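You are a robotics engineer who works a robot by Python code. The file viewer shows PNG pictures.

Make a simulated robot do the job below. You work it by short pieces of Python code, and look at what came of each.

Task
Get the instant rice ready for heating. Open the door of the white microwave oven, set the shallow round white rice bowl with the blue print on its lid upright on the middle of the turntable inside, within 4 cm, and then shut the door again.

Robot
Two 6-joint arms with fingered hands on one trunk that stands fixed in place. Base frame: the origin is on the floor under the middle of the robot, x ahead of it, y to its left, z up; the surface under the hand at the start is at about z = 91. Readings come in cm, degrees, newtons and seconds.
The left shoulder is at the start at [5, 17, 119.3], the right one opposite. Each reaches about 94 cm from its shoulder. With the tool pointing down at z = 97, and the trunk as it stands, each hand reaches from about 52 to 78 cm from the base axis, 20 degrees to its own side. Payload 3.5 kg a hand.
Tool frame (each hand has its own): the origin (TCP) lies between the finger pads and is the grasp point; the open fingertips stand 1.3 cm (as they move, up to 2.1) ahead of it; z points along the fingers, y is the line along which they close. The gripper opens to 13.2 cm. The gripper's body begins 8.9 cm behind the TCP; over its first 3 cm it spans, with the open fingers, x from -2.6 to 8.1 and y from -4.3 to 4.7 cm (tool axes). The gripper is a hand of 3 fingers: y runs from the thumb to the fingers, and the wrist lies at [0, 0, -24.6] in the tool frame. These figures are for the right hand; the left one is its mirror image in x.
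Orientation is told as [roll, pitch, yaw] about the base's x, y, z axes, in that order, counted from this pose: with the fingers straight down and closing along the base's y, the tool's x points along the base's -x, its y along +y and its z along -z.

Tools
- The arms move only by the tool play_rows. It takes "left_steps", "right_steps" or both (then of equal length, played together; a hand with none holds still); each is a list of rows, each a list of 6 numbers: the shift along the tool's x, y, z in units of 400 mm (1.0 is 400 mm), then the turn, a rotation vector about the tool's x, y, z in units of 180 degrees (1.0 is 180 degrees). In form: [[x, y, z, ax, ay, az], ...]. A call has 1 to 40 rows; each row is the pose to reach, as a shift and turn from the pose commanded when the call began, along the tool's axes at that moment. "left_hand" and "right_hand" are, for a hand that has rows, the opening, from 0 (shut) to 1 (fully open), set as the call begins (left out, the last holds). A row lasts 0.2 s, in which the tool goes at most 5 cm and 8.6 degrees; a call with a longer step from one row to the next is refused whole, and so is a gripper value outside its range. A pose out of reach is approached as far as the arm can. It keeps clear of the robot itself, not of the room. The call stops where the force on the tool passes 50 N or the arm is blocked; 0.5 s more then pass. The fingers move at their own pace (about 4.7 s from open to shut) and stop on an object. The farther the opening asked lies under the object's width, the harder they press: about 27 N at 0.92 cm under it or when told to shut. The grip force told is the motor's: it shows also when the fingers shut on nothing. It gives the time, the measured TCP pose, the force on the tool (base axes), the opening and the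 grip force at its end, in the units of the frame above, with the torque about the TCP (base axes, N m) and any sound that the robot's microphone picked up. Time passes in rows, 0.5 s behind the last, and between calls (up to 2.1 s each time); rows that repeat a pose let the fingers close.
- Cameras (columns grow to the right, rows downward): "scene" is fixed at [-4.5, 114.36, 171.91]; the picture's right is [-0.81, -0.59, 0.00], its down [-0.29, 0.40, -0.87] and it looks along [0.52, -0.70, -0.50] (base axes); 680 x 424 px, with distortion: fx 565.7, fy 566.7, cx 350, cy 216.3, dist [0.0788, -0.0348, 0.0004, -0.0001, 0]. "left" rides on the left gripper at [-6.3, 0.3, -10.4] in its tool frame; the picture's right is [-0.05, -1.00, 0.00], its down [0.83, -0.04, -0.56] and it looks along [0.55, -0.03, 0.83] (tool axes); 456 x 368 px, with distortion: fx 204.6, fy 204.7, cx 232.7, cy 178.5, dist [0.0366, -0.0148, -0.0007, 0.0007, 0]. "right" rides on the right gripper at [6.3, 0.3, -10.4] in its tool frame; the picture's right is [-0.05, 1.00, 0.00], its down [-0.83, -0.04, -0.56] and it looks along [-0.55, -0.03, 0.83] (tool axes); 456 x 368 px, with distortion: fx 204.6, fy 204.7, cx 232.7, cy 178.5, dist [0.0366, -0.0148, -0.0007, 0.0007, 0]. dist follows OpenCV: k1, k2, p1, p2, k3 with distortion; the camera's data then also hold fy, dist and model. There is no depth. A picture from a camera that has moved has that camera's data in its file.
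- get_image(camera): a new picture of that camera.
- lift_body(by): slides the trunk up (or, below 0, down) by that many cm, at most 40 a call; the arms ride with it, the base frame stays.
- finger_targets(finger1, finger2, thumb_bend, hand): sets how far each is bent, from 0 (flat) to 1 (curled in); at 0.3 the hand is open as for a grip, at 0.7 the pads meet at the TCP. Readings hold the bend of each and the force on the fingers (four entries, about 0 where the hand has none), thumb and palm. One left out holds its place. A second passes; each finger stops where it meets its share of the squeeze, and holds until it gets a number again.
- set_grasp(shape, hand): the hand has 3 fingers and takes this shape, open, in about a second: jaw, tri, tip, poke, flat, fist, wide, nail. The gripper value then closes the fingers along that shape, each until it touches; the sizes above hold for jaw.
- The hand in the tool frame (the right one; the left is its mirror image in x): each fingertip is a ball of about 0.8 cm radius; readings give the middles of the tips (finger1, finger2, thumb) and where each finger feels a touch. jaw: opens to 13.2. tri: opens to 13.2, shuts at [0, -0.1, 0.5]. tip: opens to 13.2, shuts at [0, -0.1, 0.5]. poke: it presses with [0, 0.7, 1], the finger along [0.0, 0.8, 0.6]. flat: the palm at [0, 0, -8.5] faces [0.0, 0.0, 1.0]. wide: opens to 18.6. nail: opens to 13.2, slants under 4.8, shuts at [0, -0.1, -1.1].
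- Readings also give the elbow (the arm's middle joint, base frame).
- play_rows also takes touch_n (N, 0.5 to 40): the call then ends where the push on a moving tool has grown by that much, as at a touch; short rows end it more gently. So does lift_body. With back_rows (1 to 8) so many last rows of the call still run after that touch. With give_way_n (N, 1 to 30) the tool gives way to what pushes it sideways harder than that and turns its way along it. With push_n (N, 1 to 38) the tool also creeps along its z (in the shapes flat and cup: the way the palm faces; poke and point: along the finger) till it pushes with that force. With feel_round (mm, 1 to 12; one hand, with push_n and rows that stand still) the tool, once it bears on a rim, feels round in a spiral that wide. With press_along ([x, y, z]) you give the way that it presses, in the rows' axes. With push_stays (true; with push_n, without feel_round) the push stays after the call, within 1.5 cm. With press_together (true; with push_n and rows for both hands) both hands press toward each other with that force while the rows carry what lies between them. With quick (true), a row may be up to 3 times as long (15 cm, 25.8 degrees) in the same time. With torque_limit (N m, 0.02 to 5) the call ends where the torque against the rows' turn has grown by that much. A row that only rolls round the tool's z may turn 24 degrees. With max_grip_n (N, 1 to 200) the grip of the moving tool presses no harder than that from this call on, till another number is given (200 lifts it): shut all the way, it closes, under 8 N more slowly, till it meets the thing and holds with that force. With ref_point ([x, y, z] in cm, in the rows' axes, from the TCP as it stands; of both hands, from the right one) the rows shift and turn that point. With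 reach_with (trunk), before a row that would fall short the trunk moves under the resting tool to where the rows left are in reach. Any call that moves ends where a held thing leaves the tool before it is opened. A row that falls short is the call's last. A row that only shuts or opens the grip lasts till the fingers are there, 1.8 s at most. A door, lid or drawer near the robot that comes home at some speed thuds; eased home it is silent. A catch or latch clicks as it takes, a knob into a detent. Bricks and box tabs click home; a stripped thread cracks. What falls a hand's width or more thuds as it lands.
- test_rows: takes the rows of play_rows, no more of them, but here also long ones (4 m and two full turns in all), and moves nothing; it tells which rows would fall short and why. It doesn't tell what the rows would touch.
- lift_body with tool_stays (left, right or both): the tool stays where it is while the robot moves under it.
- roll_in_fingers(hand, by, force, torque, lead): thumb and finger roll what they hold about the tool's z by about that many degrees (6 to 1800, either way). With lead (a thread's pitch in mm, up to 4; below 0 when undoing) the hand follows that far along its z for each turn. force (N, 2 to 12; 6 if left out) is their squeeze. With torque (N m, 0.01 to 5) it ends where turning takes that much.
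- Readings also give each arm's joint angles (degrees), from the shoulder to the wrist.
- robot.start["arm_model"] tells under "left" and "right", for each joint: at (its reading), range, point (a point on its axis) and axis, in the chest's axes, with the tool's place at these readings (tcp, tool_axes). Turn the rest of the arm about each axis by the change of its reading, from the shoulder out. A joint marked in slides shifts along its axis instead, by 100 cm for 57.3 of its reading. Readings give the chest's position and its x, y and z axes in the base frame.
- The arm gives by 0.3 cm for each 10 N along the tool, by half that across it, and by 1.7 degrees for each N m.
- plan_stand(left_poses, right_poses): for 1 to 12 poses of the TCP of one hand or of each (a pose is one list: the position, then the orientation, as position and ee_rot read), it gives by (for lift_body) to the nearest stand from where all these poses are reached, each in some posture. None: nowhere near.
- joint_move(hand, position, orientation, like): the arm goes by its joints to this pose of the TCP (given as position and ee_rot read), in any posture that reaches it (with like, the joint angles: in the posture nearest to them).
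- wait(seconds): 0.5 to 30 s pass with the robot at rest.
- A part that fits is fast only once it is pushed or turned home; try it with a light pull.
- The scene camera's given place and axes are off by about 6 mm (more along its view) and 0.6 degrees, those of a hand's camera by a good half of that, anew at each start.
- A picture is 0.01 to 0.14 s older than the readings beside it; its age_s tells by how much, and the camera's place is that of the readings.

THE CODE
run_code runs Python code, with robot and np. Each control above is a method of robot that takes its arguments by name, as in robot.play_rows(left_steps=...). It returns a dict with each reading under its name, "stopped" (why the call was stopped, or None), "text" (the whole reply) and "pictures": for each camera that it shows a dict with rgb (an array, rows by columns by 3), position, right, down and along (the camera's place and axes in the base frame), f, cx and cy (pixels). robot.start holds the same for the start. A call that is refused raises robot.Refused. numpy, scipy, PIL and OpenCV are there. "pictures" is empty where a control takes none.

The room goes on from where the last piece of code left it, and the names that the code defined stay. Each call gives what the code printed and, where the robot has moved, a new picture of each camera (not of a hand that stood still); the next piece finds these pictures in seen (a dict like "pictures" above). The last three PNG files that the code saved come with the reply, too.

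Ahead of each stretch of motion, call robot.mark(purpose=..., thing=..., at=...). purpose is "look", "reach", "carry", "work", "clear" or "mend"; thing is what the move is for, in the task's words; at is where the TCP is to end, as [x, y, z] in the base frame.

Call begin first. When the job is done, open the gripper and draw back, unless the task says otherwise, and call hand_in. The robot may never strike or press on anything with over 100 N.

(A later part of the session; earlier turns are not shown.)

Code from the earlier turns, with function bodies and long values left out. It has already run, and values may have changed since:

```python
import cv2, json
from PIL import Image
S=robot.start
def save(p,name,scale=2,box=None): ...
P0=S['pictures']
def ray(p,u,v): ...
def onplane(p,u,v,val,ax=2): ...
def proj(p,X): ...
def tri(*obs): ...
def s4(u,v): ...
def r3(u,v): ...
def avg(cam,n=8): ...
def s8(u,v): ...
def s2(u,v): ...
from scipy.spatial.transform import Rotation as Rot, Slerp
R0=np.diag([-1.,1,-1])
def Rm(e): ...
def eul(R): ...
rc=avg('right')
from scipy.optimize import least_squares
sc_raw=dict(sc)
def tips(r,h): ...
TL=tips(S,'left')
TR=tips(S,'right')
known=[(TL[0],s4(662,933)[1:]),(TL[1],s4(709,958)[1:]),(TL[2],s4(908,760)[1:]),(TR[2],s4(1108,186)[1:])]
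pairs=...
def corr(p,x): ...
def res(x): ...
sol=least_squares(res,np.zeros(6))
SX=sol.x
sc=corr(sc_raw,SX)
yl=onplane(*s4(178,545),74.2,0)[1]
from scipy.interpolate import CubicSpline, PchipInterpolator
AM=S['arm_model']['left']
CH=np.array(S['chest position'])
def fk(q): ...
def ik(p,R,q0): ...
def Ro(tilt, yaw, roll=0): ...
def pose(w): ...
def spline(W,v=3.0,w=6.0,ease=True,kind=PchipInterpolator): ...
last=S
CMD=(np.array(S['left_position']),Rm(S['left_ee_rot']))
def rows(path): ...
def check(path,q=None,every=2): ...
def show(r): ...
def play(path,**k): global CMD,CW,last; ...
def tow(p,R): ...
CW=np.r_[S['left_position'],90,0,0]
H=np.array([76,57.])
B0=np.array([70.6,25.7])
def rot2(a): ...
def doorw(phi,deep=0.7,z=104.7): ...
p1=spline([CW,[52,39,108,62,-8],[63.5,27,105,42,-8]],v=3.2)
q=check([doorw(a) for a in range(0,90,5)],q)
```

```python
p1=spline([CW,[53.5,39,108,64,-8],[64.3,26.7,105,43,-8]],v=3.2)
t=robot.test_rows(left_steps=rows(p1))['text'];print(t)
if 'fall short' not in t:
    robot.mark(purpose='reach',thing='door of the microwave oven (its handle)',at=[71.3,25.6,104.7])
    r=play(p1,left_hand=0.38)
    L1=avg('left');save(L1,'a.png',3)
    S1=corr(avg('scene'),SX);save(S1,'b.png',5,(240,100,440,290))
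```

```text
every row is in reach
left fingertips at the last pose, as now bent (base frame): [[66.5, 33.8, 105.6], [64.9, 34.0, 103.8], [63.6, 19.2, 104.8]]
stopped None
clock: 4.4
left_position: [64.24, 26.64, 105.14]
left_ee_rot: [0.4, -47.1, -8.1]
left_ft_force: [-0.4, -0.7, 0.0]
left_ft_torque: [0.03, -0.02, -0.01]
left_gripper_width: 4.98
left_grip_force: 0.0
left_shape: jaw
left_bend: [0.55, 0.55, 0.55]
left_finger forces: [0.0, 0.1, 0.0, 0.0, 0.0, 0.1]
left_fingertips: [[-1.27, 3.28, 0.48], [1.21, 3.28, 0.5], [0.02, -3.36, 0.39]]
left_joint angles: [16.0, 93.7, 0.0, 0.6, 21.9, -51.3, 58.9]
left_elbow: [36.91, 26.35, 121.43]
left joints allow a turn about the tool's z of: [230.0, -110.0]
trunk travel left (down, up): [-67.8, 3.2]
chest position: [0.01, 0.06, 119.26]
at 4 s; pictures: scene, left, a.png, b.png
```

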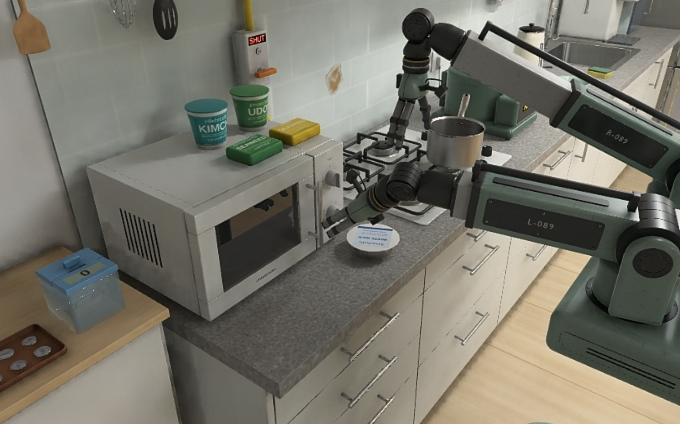

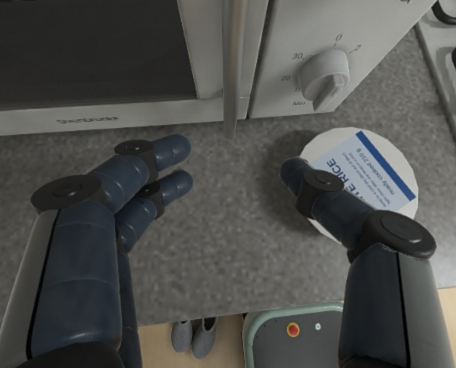

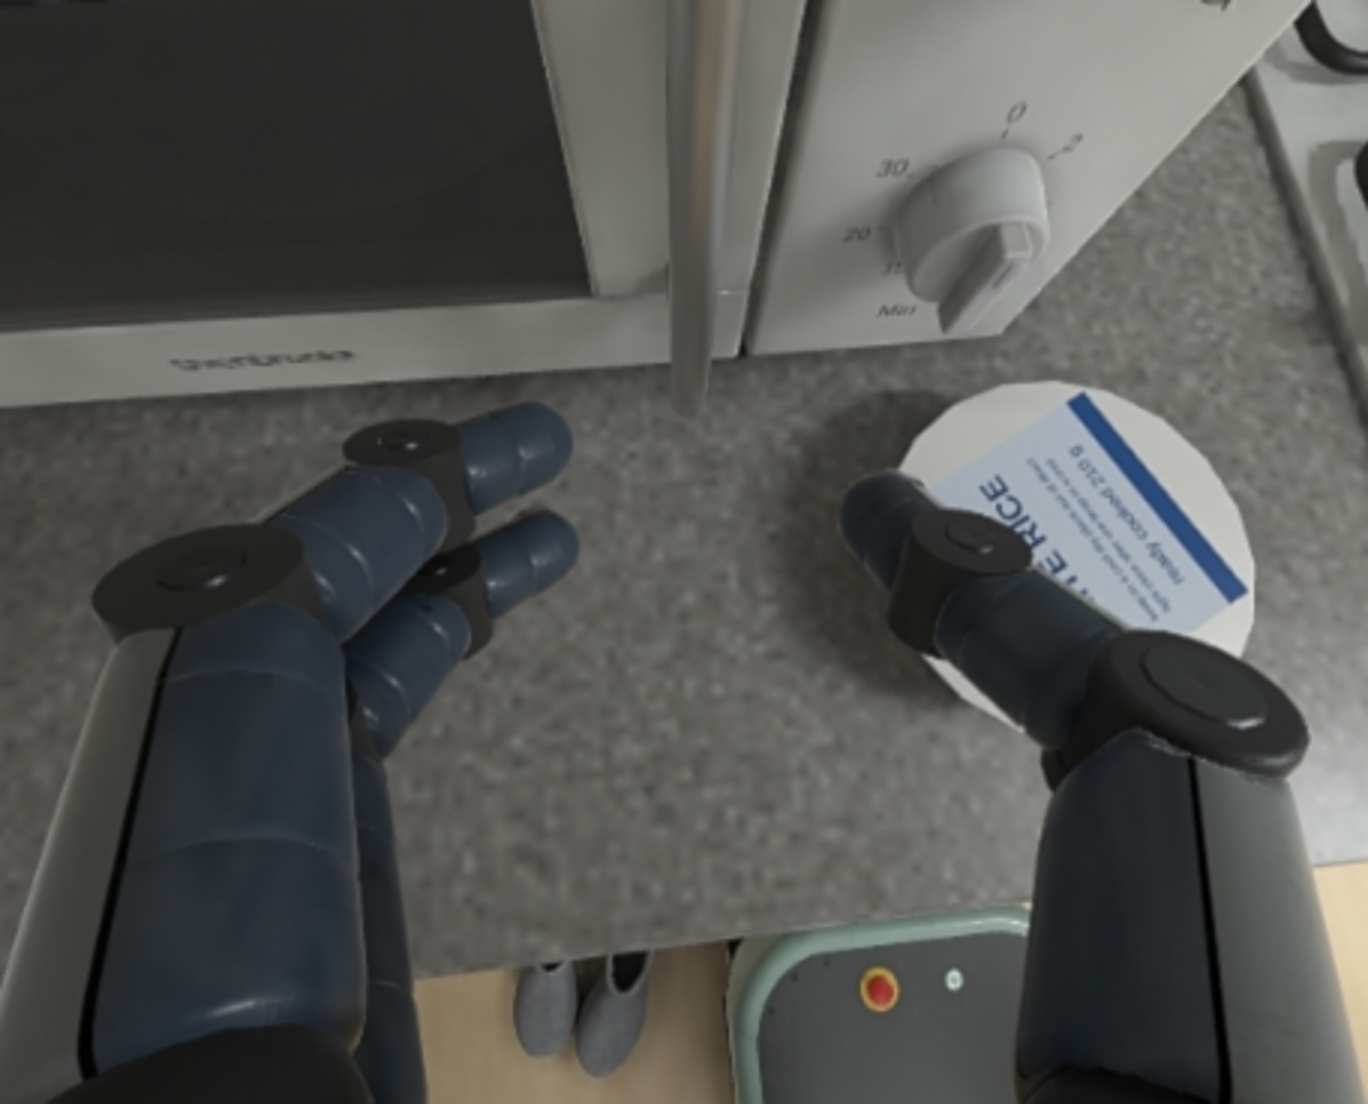

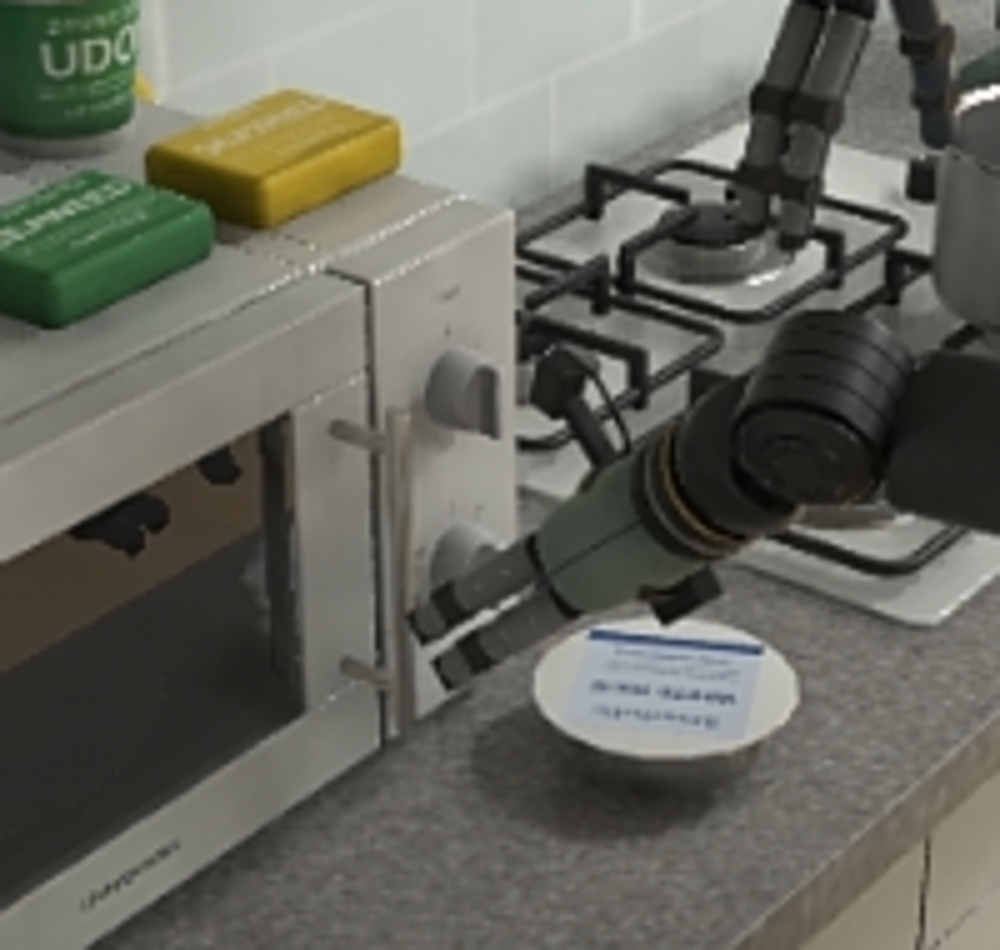

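```python
def px(p,scale,box=(0,0)): return lambda u,v:(p,box[0]+(u+.5)/scale-.5,box[1]+(v+.5)/scale-.5)
l=px(L1,3);s=px(S1,5,(240,100))
print('tips pred',(proj(L1,tips(last,'left'))+.5)*3-.5)
print('bar end A',tri(l(1248,591),r3(734,310),s(764,647)),tri(l(1248,591),r3(734,310)))
print('bar end B',tri(l(1083,391),r3(799,437),s(592,629)),tri(l(1083,391),r3(799,437)))
print('gap bottom',tri(l(742,357),r3(975,465),s(383,748)))
print('mw corner',tri(l(1002,334),r3(815,474)))
print('win BR',tri(l(594,295),s(304,714)))
print('handle bottom',tri(l(689,402),s(398,731)))
print('top right',tri(s(514,212),r3(928,795)))
for x in (70.3,70.7): print([onplane(*l(u,v),x,0) for u,v in [(668,5),(741,5),(670,200),(722,200),(671,390),(708,390)]])
def fitc(obs,z):
    pts=np.array([onplane(*o,z) for o in obs]);A=np.c_[2*pts[:,:2],np.ones(len(pts))];s=np.linalg.lstsq(A,(pts[:,:2]**2).sum(1),rcond=None)[0]
    return np.r_[s[:2],np.sqrt(s[2]+s[0]**2+s[1]**2)]
for z in (94,94.5,95,95.5):
    print(z,fitc([r3(u,v) for u,v in [(722,345),(957,310),(860,210),(820,445),(775,235),(910,410),(755,420),(925,240)]],z),
      fitc([s(u,v) for u,v in [(533,685),(801,690),(665,759),(720,622),(590,744),(755,741),(560,638),(780,649)]],z),
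      fitc([l(u,v) for u,v in [(915,437),(950,405),(1000,384),(1050,380),(1105,390),(1160,415),(1208,458),(1240,512),(1255,570),(1253,630),(985,716),(940,676)]],z))
Rl=Rm(last['left_ee_rot']);pl=np.array(last['left_position'])
def intool(o,x):
    a,d=ray(*o);a=Rl.T@(a-pl);d=Rl.T@d;return a+d*(x-a[0])/d[0]
print('finger joints',intool(l(535,438),-1.25),intool(l(402,440),-2.3),intool(l(200,572),-2.45),'thumb',intool(l(880,510),0),intool(l(970,538),-1.1),intool(l(1200,685),-1.4))
```

```text
tips pred [[526.51 432.95]
 [539.08 539.69]
 [858.62 508.43]]
bar end A (array([62.41,  6.27, 94.53]), [0.31, 0.2, 0.24]) (array([62.34,  6.28, 94.9 ]), [0.19, 0.19])
bar end B (array([70.7 , 10.29, 94.47]), [0.16, 0.08, 0.14]) (array([70.6 , 10.3 , 94.74]), [0.04, 0.04])
gap bottom (array([74.61, 23.13, 92.13]), [0.05, 0.08, 0.13])
mw corner (array([74.35, 11.81, 92.93]), [0.03, 0.03])
win BR (array([74.53, 28.97, 97.23]), [0.14, 0.14])
handle bottom (array([70.96, 25.96, 95.95]), [0.05, 0.05])
top right (array([ 74.44,  12.06, 117.63]), [0.05, 0.05])
[array([ 70.3 ,  26.54, 109.97]), array([ 70.3 ,  25.5 , 109.92]), array([ 70.3 ,  26.56, 106.39]), array([ 70.3 ,  25.51, 106.3 ]), array([70.3 , 26.64, 98.25]), array([70.3 , 25.4 , 98.04])]
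[array([ 70.7 ,  26.51, 109.67]), array([ 70.7 ,  25.42, 109.62]), array([ 70.7 ,  26.53, 105.94]), array([ 70.7 ,  25.44, 105.85]), array([70.7 , 26.61, 97.45]), array([70.7 , 25.32, 97.23])]
94 [64.8  12.37  6.87] [64.84 11.95  6.92] [64.4  11.95  7.17]
94.5 [64.65 12.27  6.78] [64.4  12.61  6.88] [64.33 12.29  7.01]
95 [64.5  12.17  6.69] [63.95 13.26  6.83] [64.25 12.62  6.86]
95.5 [64.35 12.06  6.59] [63.5  13.92  6.79] [64.18 12.96  6.7 ]
finger joints [-1.25  3.09  0.32] [-2.3   4.34 -2.18] [-2.45  4.88 -5.57] thumb [ 0.   -3.78  0.33] [-1.1  -4.33 -2.28] [-1.4  -5.58 -5.55]
at 4 s; pictures: none, as the robot has not moved
```

```python
B0=np.array([70.8,25.97])
def doorw(phi,deep=0.9,z=104.7):
    b=H+rot2(-phi)@(B0-H);yaw=float(PchipInterpolator([0,20,40,90],[-8,-28,-38,-40])(phi))
    return np.r_[b+rot2(yaw)@[deep,0],z,22,yaw,0]
robot.mark(purpose='reach',thing='door of the microwave oven (its handle)',at=[float(x) for x in doorw(0)[:3]])
r=play(spline([CW,doorw(0)],v=2,w=5))
if not r['stopped']:
    r=play([CW],left_hand=0.0,max_grip_n=20)
    L2=avg('left',4);save(L2,'a.png',2)
```

```text
stopped None
clock: 6.4
left_position: [71.82, 25.8, 104.83]
left_ee_rot: [0.0, -67.8, -7.9]
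left_ft_force: [0.1, 0.2, -0.1]
left_ft_torque: [0.0, 0.03, 0.02]
left_gripper_width: 4.98
left_grip_force: 0.1
left_shape: jaw
left_bend: [0.55, 0.55, 0.55]
left_finger forces: [0.0, 0.0, 0.0, 0.1, 0.0, 0.0]
left_fingertips: [[-1.27, 3.28, 0.48], [1.21, 3.28, 0.5], [0.02, -3.36, 0.39]]
left_joint angles: [15.2, 83.8, 0.0, 2.3, 52.1, -27.4, 32.1]
left_elbow: [39.47, 26.47, 115.6]
left joints allow a turn about the tool's z of: [200.0, -140.0]
trunk travel left (down, up): [-67.8, 3.2]
chest position: [0.02, 0.06, 119.26]
stopped None
clock: 8.9
left_position: [71.86, 25.75, 104.8]
left_ee_rot: [0.0, -67.8, -8.0]
left_ft_force: [1.0, -3.0, 0.6]
left_mean force: [0.06, -0.27, 0.04]
left_ft_torque: [0.03, -0.01, 0.03]
left_gripper_width: 0.0
left_grip_force: 15.7
left_shape: jaw
left_bend: [0.72, 0.71, 0.7]
left_finger forces: [0.1, 0.1, 0.0, 0.0, 8.8, 0.0]
left_fingertips: [[-1.2, 0.39, 0.33], [1.29, 0.46, 0.38], [-0.02, -0.24, 0.22]]
left_touch: [-, -, [0.01, -0.19, -0.28]]
left_joint angles: [15.1, 83.8, 0.0, 2.3, 52.0, -27.4, 32.2]
left_elbow: [39.84, 26.52, 115.24]
left joints allow a turn about the tool's z of: [200.0, -140.0]
trunk travel left (down, up): [-67.8, 3.2]
chest position: [0.08, -0.06, 119.17]
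at 9 s; pictures: scene, left, a.png
```

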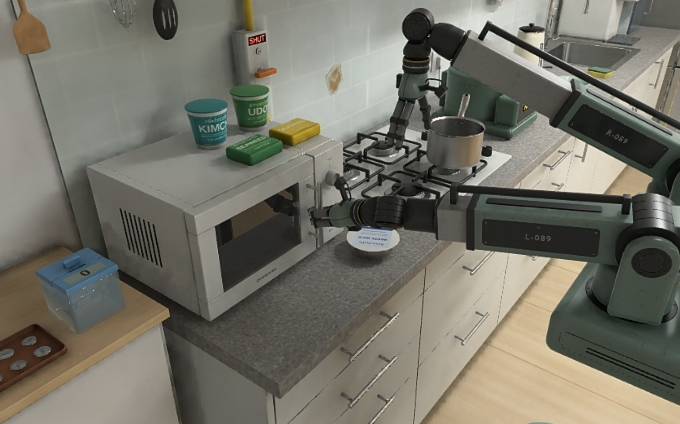

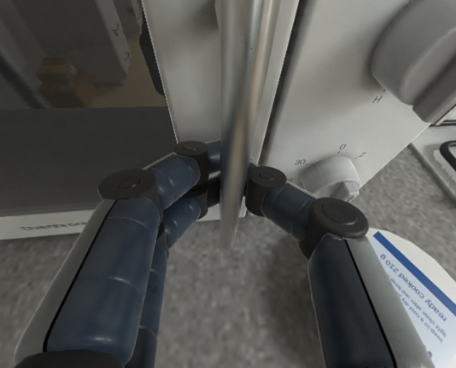

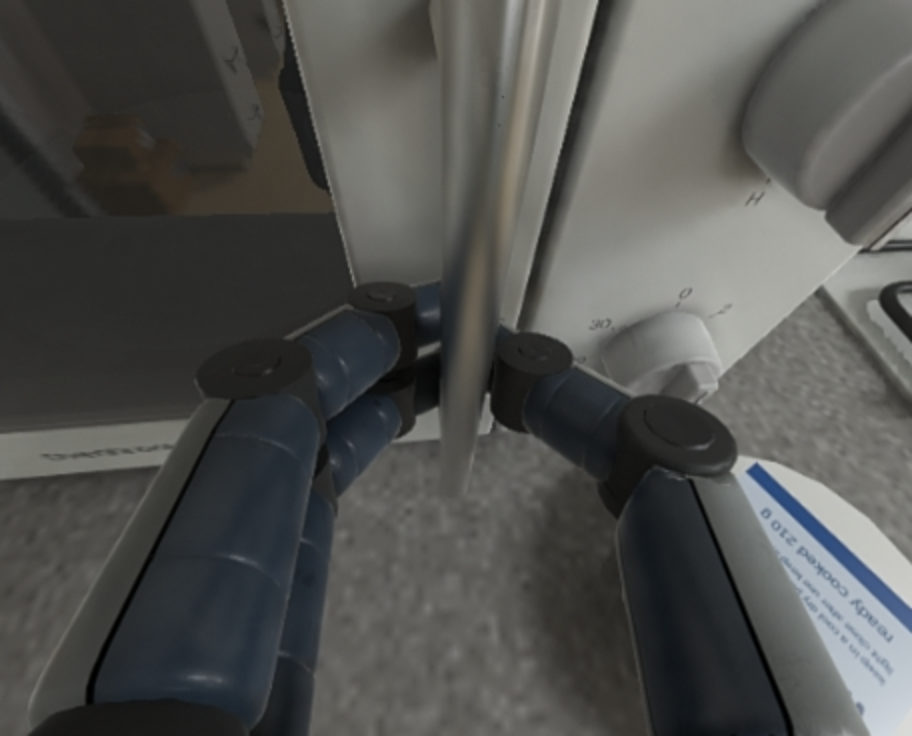

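```python
robot.mark(purpose='work',thing='door of the microwave oven',at=[float(x) for x in doorw(85)[:3]])
r=play([doorw(a) for a in [0.7,1.5,2.5,4,6,9,12,15.5,19,22.5,26,29.5,33,36,38.5,40]])
L3=avg('left',4);save(L3,'a.png',2)
S3=corr(avg('scene'),SX);save(S3,'b.png',5,(160,130,400,350))
```

```text
stopped None
clock: 12.7
left_position: [52.3, 35.64, 104.73]
left_ee_rot: [0.3, -68.1, -38.3]
left_ft_force: [-10.7, -9.9, -1.4]
left_ft_torque: [0.01, -0.07, 0.18]
left_gripper_width: 0.0
left_grip_force: 11.6
left_shape: jaw
left_bend: [0.73, 0.73, 0.7]
left_finger forces: [0.1, 0.1, 0.1, 0.1, 11.2, 0.0]
left_fingertips: [[-1.23, 0.07, 0.27], [1.16, 0.13, 0.19], [-0.02, -0.5, 0.3]]
left_touch: [-, -, [0.17, -0.97, -1.64]]
left_joint angles: [48.0, 83.1, 0.0, 1.3, 68.6, -83.7, -4.9]
left_elbow: [27.82, 42.5, 115.36]
left joints allow a turn about the tool's z of: [160.0, -170.0]
trunk travel left (down, up): [-67.8, 3.2]
chest position: [-0.12, -0.02, 119.19]
at 13 s; pictures: scene, left, a.png, b.png
```

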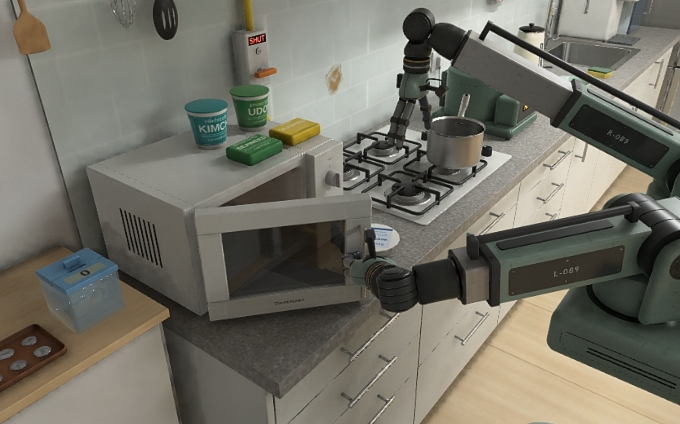

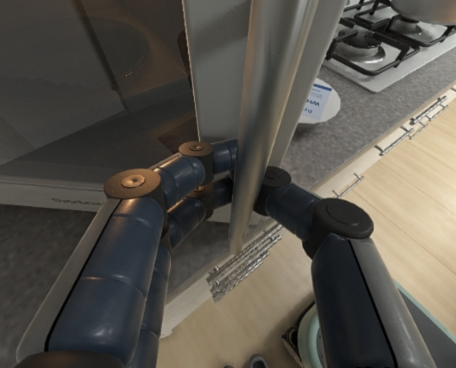

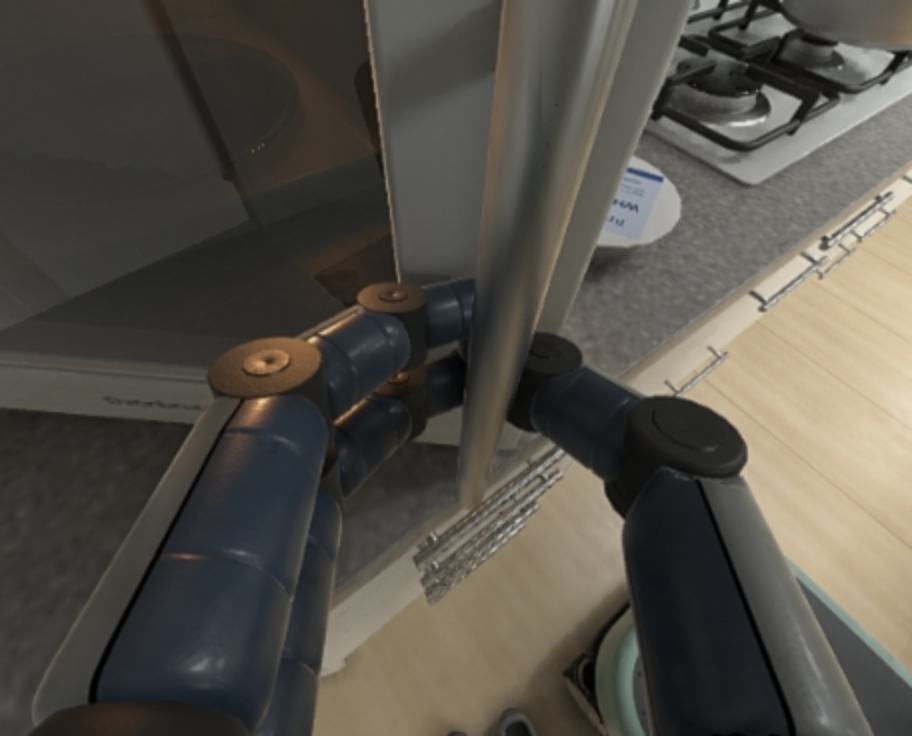

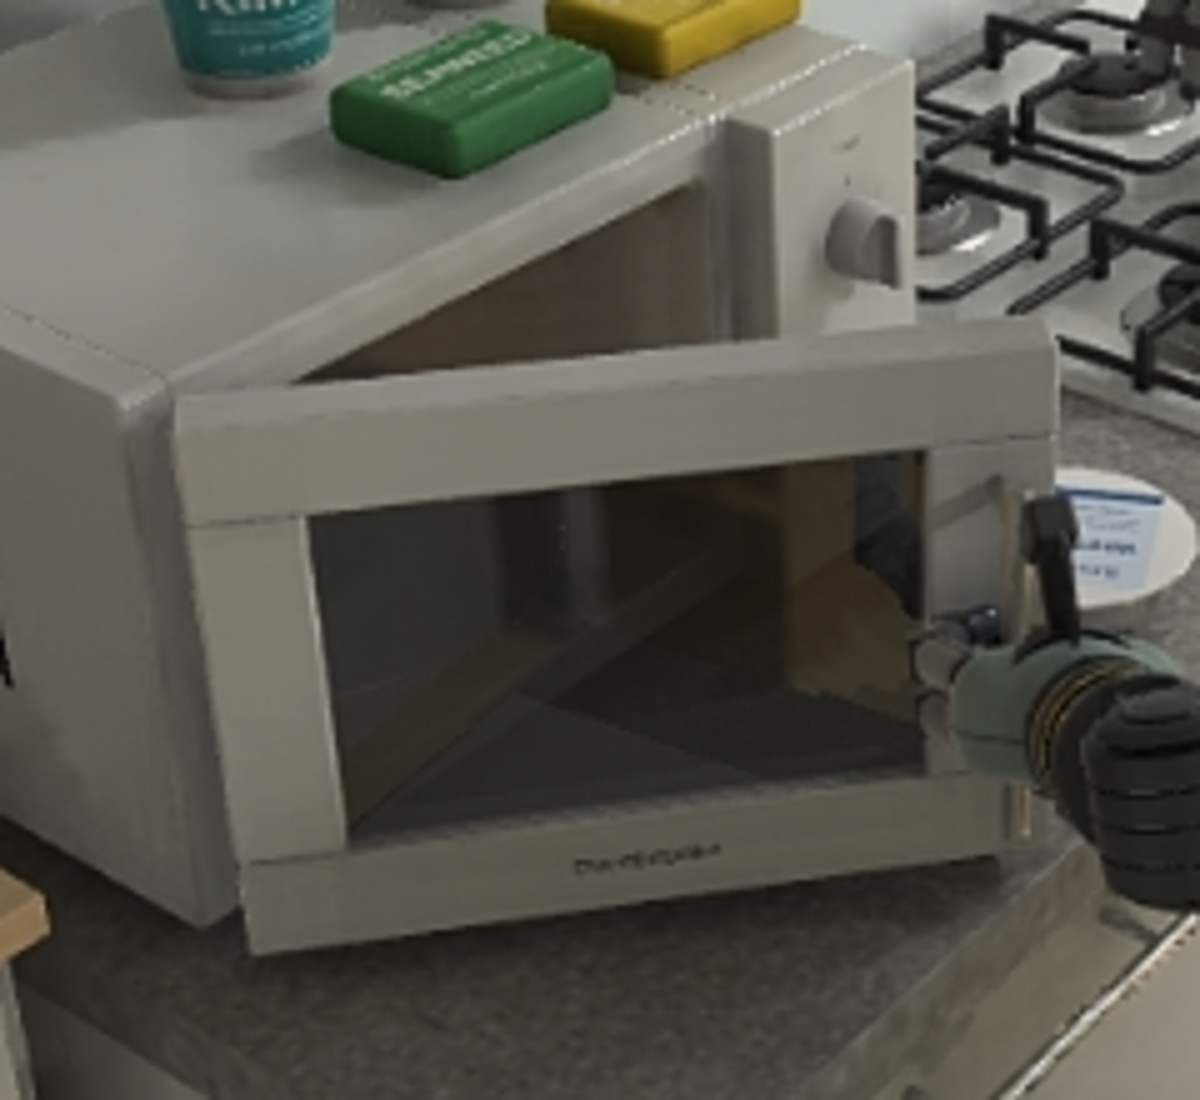

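```python
s=px(S3,5,(160,130))
a0=[onplane(*s4(178,545),117.7),onplane(*s4(243,965),92.25),onplane(*s8(350,215),117.7),onplane(*s4(594,407),113.5),onplane(*s4(260,587),113.5)]
a1=[onplane(*s(176,432),117.7),onplane(*s(254,955),92.25),onplane(*s(1058,346),117.7),onplane(*s(925,450),113.5),onplane(*s(304,516),113.5)]
a0=np.array(a0)[:,:2];a1=np.array(a1)[:,:2];print(a0,a1)
so=least_squares(lambda x:((a0-x[:2])@rot2(-x[2]).T+x[:2]-a1).ravel(),[75,57,40]);print(so.x,so.fun)
Hn=so.x[:2];print('bar predicted',Hn+rot2(-so.x[2])@(B0-Hn))
print('cavity top right',onplane(*s(703,178),77.2,0),'body top',onplane(*s(715,117),77.2,0), onplane(*s(292,382),77.2,0))
Rl=Rm(last['left_ee_rot']);print('bar from touch',np.array(last['left_position'])+Rl@[0.17,-0.55,-2.05])
```

```text
[[74.66 57.49]
 [74.63 57.54]
 [74.4  23.09]
 [74.42 28.64]
 [74.4  53.38]] [[74.53 57.45]
 [74.7  57.48]
 [51.92 31.86]
 [55.54 35.9 ]
 [71.68 54.33]]
[74.58 57.48 41.15] [ 0.13 -0.01 -0.04  0.01 -0.1  -0.16 -0.06 -0.02  0.07  0.18]
bar predicted [51.   36.24]
cavity top right [ 77.2   24.64 115.27] body top [ 77.2   23.61 118.  ] [ 77.2   49.71 115.52]
bar from touch [ 50.41  36.42 105.34]
at 13 s; pictures: none, as the robot has not moved
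```

```python
H=np.array([74.55,57.45])
path=[doorw(a,deep=np.interp(a,[40,85],[0.9,0.7])) for a in [43,46,50,54.5,59,63.5,68,72.5,77,80.5,83,84.5,85]]
check(path,every=6)
r=play(path)
L4=avg('left',4);save(L4,'a.png',2)
R4=avg('right');save(R4,'b.png',5,(236,110,456,330))
S4=corr(avg('scene'),SX);save(S4,'c.png',5,(160,130,400,380))
```

```text
0 [ 51.   36.4 104.7  22.  -38.2   0. ] [ 50.1  82.9   1.2  68.3 -85.8  -5.9] dq 2.1 
6 [ 44.6  48.6 104.7  22.  -39.6   0. ] [  64.6   83.9    5.4   66.2 -100.8  -11.1] dq 2.0 
12 [ 43.4  58.  104.7  22.  -40.    0. ] [  69.4   84.8   10.1   65.4 -105.8  -12.5] dq 0.2 
stopped None
clock: 16.9
left_position: [43.38, 57.9, 104.85]
left_ee_rot: [0.5, -68.0, -40.3]
left_ft_force: [-0.2, 0.5, -0.7]
left_ft_torque: [-0.01, -0.03, 0.0]
left_gripper_width: 0.0
left_grip_force: 3.0
left_shape: jaw
left_bend: [0.71, 0.71, 0.71]
left_finger forces: [0.1, 0.0, 0.0, 0.0, 0.0, 0.1]
left_fingertips: [[-1.18, 0.6, 0.54], [1.15, 0.65, 0.39], [0.02, -0.34, 0.26]]
left_joint angles: [69.3, 85.1, 0.0, 10.0, 65.4, -105.7, -12.3]
left_elbow: [22.48, 63.27, 115.28]
left joints allow a turn about the tool's z of: [160.0, -180.0]
trunk travel left (down, up): [-67.8, 3.2]
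chest position: [0.06, 0.19, 119.25]
at 17 s; pictures: scene, left, a.png, b.png, c.png
```

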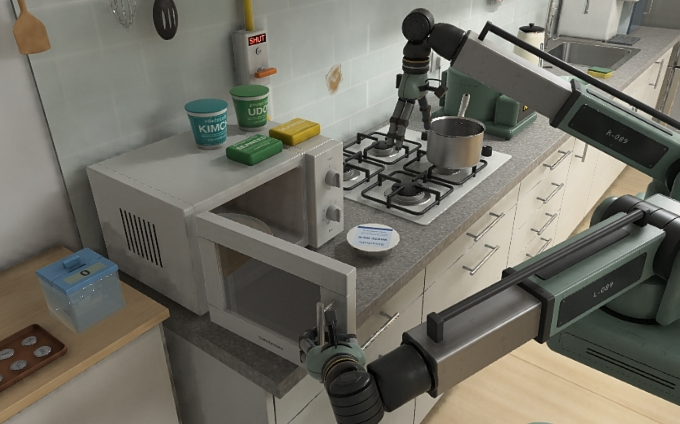

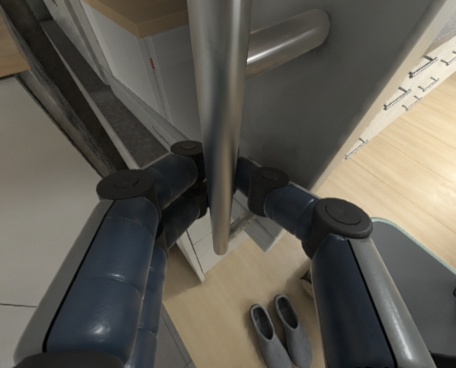

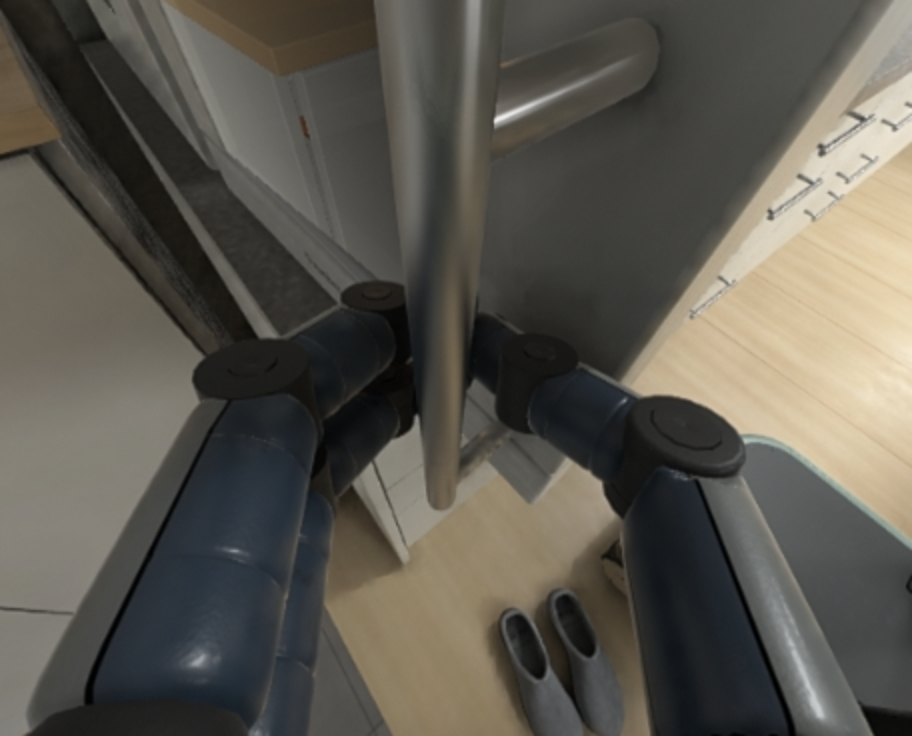

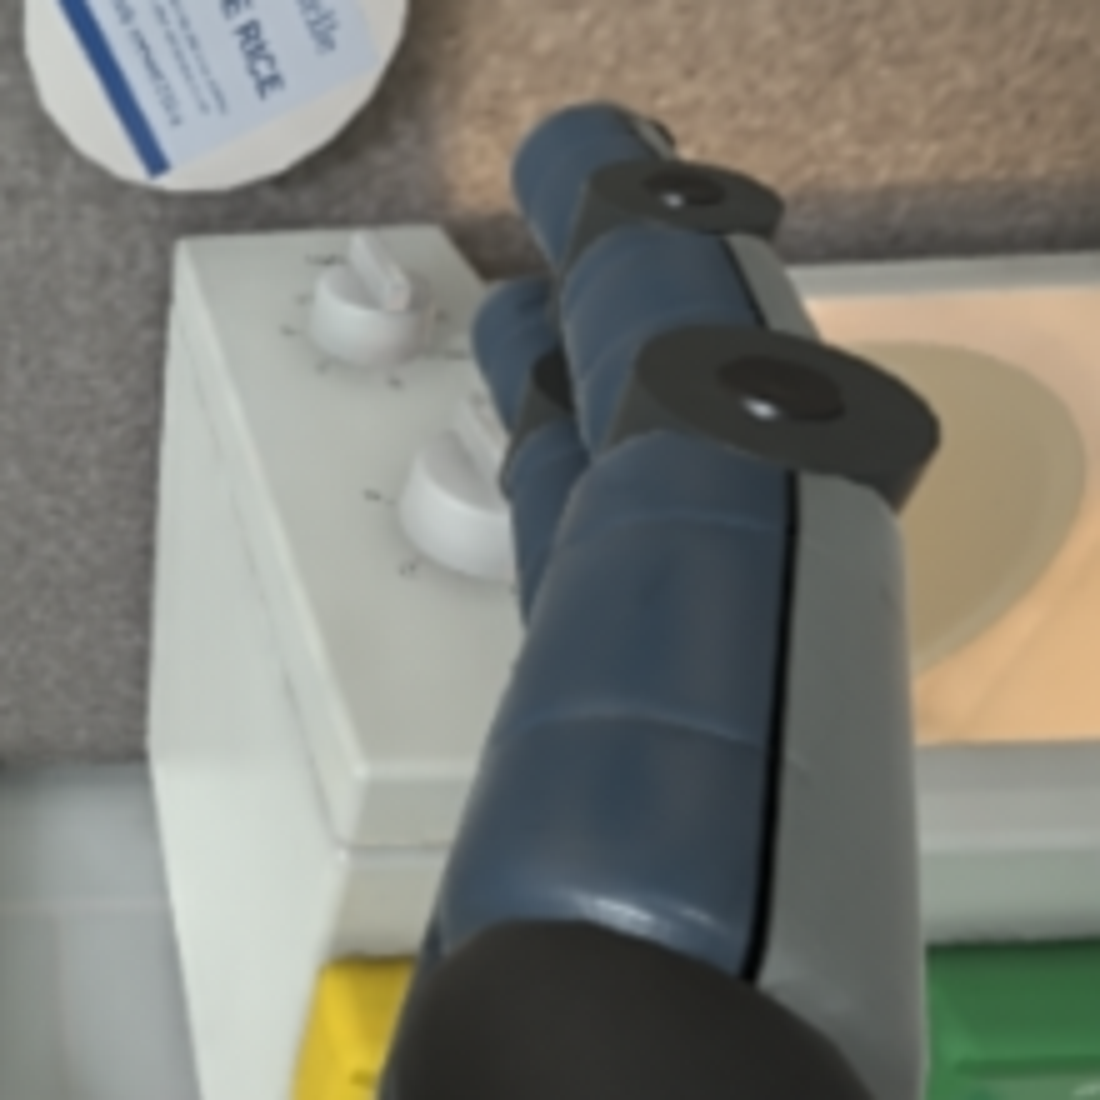

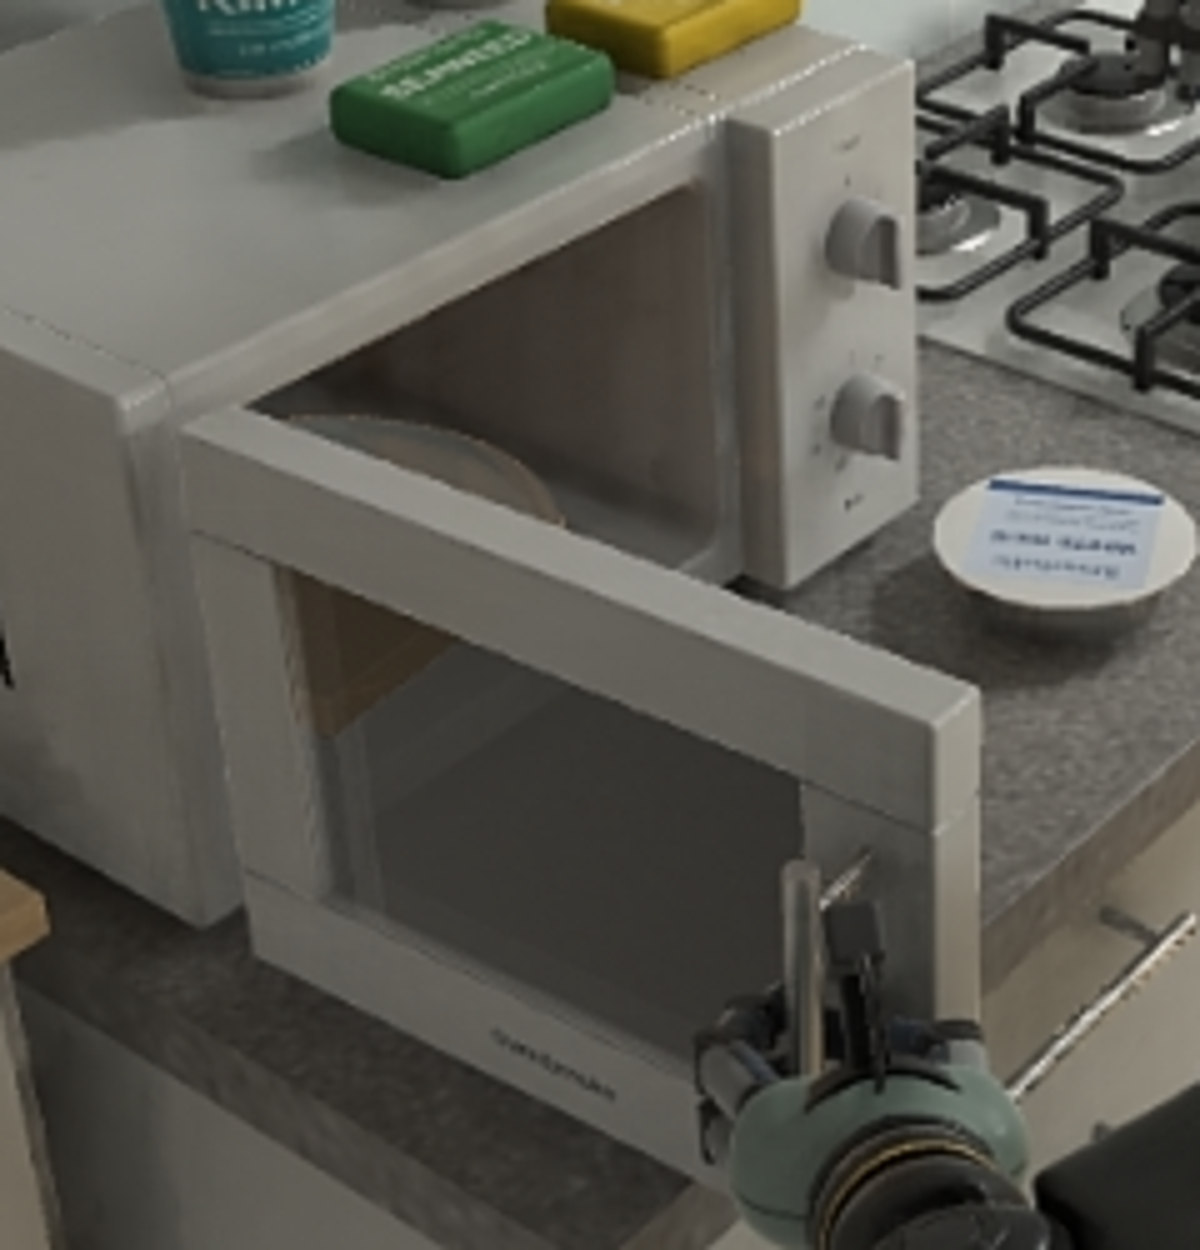

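```python
s=px(S4,5,(160,130));rr=px(R4,5,(236,110))
e=onplane(*s(935,725),117.7);print('door edge',e,np.degrees(np.arctan2(H[0]-e[0],H[1]-e[1])),onplane(*s(980,688),117.7))
print('floor front',onplane(*rr(850,298),77.2,0),onplane(*rr(1090,286),77.2,0),onplane(*s(716,545),77.2,0),onplane(*s(335,735),77.2,0),'top',onplane(*rr(1000,743),77.2,0),onplane(*rr(1000,848),77.2,0))
print('left wall',onplane(*rr(965,700),95),onplane(*rr(1080,545),95))
ro=[rr(u,v) for u,v in [(870,342),(930,344),(1000,360),(1055,395),(1085,460),(1070,530),(1030,585),(980,632),(925,672)]]
so_=[s(u,v) for u,v in [(290,417),(350,415),(420,424),(480,442),(530,472),(560,512)]]
for z in(95,95.5,96,96.5,97,97.5):
    c=fitc(ro+so_,z);pts=np.array([onplane(*o,z) for o in ro+so_]);print(z,c,np.std(np.linalg.norm(pts[:,:2]-c[:2],axis=1)).round(3),fitc(ro,z),fitc(so_,z))
def gam(p,g=0.6): return (255*(p['rgb']/255.)**g).astype(np.uint8)
S4b=corr(avg('scene',20),SX)
save(gam(S4b),'a.png',14,(335,212,410,272))
save(gam(L3),'b.png',10,(280,65,360,145))
save(gam(P0['left']),'c.png',3)
```

```text
door edge [ 40.38  55.18 117.7 ] 86.19338240690003 [ 40.44  52.66 117.7 ]
floor front [77.2  38.49 95.36] [77.2  47.78 95.25] [77.2  24.98 95.17] [77.2  49.9  98.07] top [ 77.2   28.52 115.47] [ 77.2   26.46 118.1 ]
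left wall [103.77  55.31  95.  ] [92.15 55.31 95.  ]
95 [94.11 39.5  14.83] 0.19 [93.51 40.64 13.82] [94.14 38.92 14.35]
95.5 [93.38 39.44 14.27] 0.132 [92.96 40.15 13.63] [93.5  39.41 14.25]
96 [92.66 39.38 13.72] 0.113 [92.41 39.66 13.44] [92.85 39.9  14.16]
96.5 [91.94 39.31 13.18] 0.156 [91.86 39.17 13.25] [92.21 40.39 14.07]
97 [91.22 39.24 12.64] 0.235 [91.31 38.67 13.06] [91.56 40.88 13.97]
97.5 [90.5  39.17 12.11] 0.329 [90.76 38.18 12.87] [90.92 41.38 13.88]
at 17 s; pictures: a.png, b.png, c.png
```

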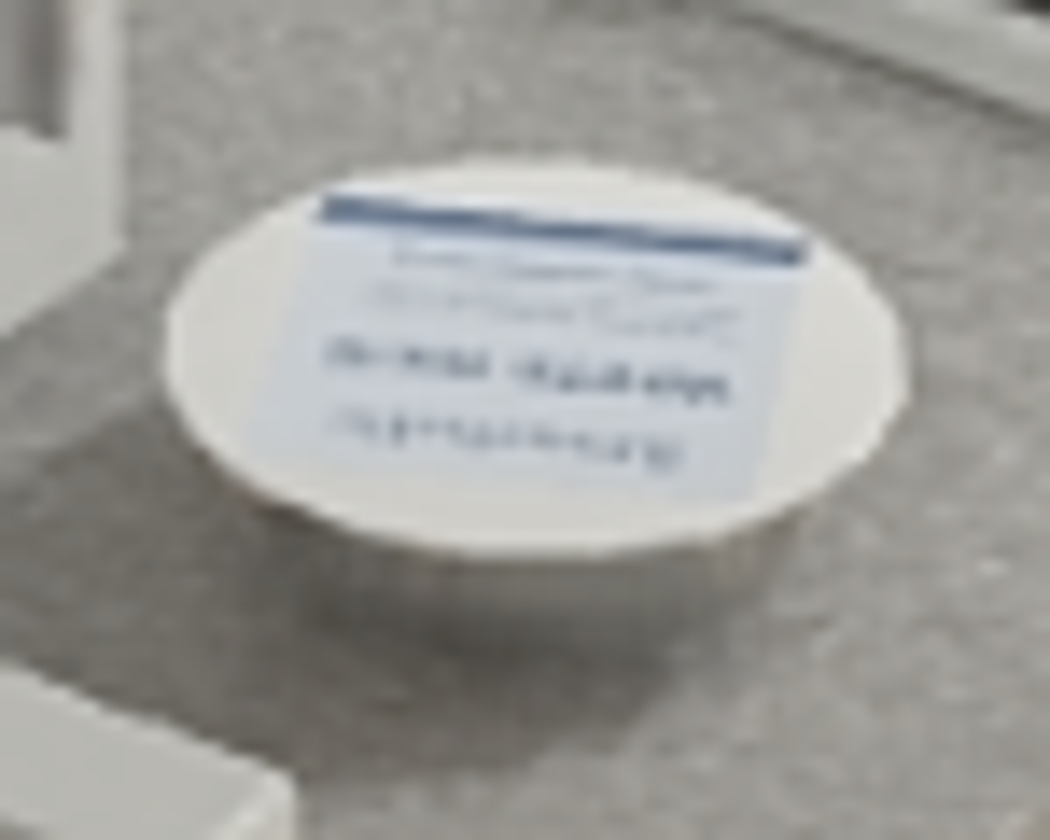

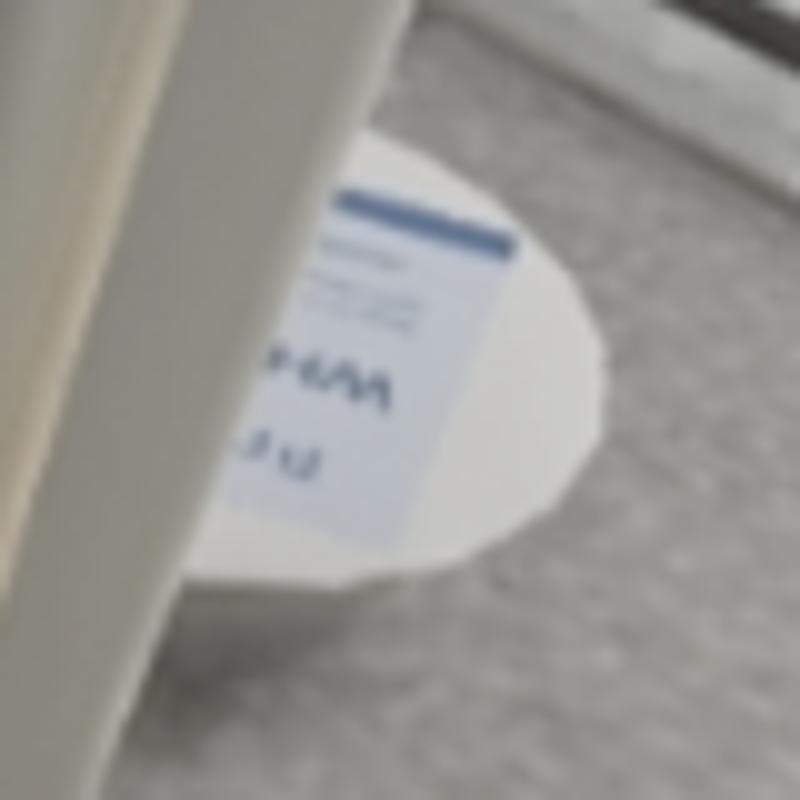

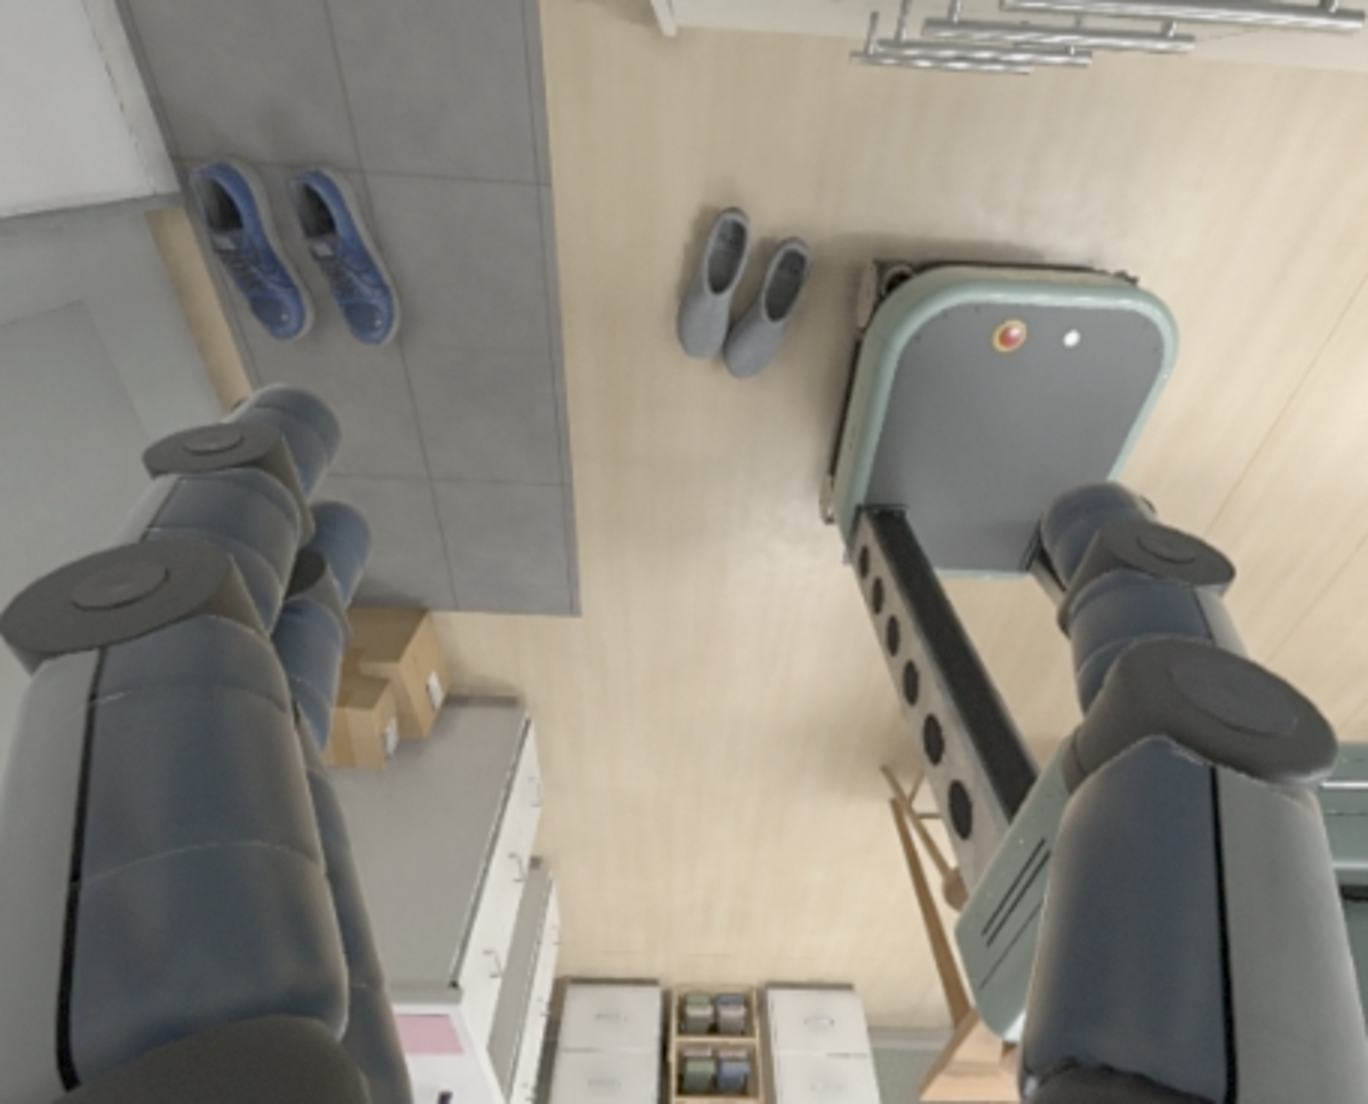

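```python
def intool2(p,r,u,v,x,scale):
    a,d=ray(*px(p,scale)(u,v));R=Rm(r['left_ee_rot']);a=R.T@(a-np.array(r['left_position']));d=R.T@d;return a+d*(x-a[0])/d[0]
Lp=P0['left']
for nm,scale,pts in [('0.3',3,[(285,428,-1.2),(213,446,-2.25),(122,588,-2.4),(1095,525,0),(1165,550,-1.1),(1228,702,-1.3)]),
                     ('0.55',3,[(530,438,-1.2),(402,441,-2.25),(200,575,-2.4),(885,510,0),(970,540,-1.1),(1200,690,-1.3)]),
                     ('0.71',2,[(377,295,-2.25),(252,368,-2.4),(540,354,-1.1),(682,430,-1.3)])]:
    print(nm,[intool2(Lp,S,u,v,x,scale) for u,v,x in pts])
# overlay of candidate bowl circles
im=np.array(Image.fromarray(gam(S4b)).crop((335,212,410,272)).resize((75*14,60*14),Image.BICUBIC))
th=np.linspace(0,2*np.pi,60)
for rad,z,c in [(6.85,94.5,(255,0,0)),(4.8,91,(0,160,0)),(5.6,92.7,(0,0,255))]:
    uv=(proj(S4b,np.c_[64.4+rad*np.cos(th),12.6+rad*np.sin(th),z+0*th])-[335,212]+.5)*14
    for u,v in uv: cv2.circle(im,(int(u),int(v)),2,c,-1)
Image.fromarray(im).save('a.png')
save(gam(sc,0.75),'b.png',8,(295,190,395,330))
print('counter edge from two cams')
for z in (90,90.5,91,91.5):
    print(z,onplane(*r3(700,92),z),onplane(*px(L1,3)(800,929),z),onplane(*px(L1,3)(450,972),z),onplane(*r3(1100,58),z),onplane(*s2(890,470),z))
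```

```text
0.3 [array([-1.2 ,  7.9 ,  0.56]), array([-2.25,  6.97, -2.33]), array([-2.4 ,  5.65, -5.61]), array([ 0.  , -8.  ,  0.38]), array([-1.1 , -7.31, -2.13]), array([-1.3 , -5.79, -5.48])]
0.55 [array([-1.2 ,  3.38,  0.69]), array([-2.25,  4.57, -1.86]), array([-2.4 ,  5.1 , -5.37]), array([ 0.  , -3.79,  0.62]), array([-1.1 , -4.23, -2.08]), array([-1.3 , -5.59, -5.32])]
0.71 [array([-2.25,  2.2 , -1.63]), array([-2.4 ,  3.6 , -4.86]), array([-1.1 , -1.68, -2.03]), array([-1.3 , -3.86, -4.7 ])]
counter edge from two cams
90 [52.42  4.8  90.  ] [51.23 23.43 90.  ] [51.33 36.79 90.  ] [52.18 25.76 90.  ] [53.29 -5.69 90.  ]
90.5 [52.43  4.8  90.5 ] [51.41 23.5  90.5 ] [51.51 36.62 90.5 ] [52.19 25.51 90.5 ] [52.94 -4.96 90.5 ]
91 [52.44  4.8  91.  ] [51.59 23.58 91.  ] [51.69 36.44 91.  ] [52.21 25.25 91.  ] [52.58 -4.22 91.  ]
91.5 [52.46  4.8  91.5 ] [51.77 23.65 91.5 ] [51.87 36.26 91.5 ] [52.23 25.   91.5 ] [52.23 -3.49 91.5 ]
at 17 s; pictures: a.png, b.png
```

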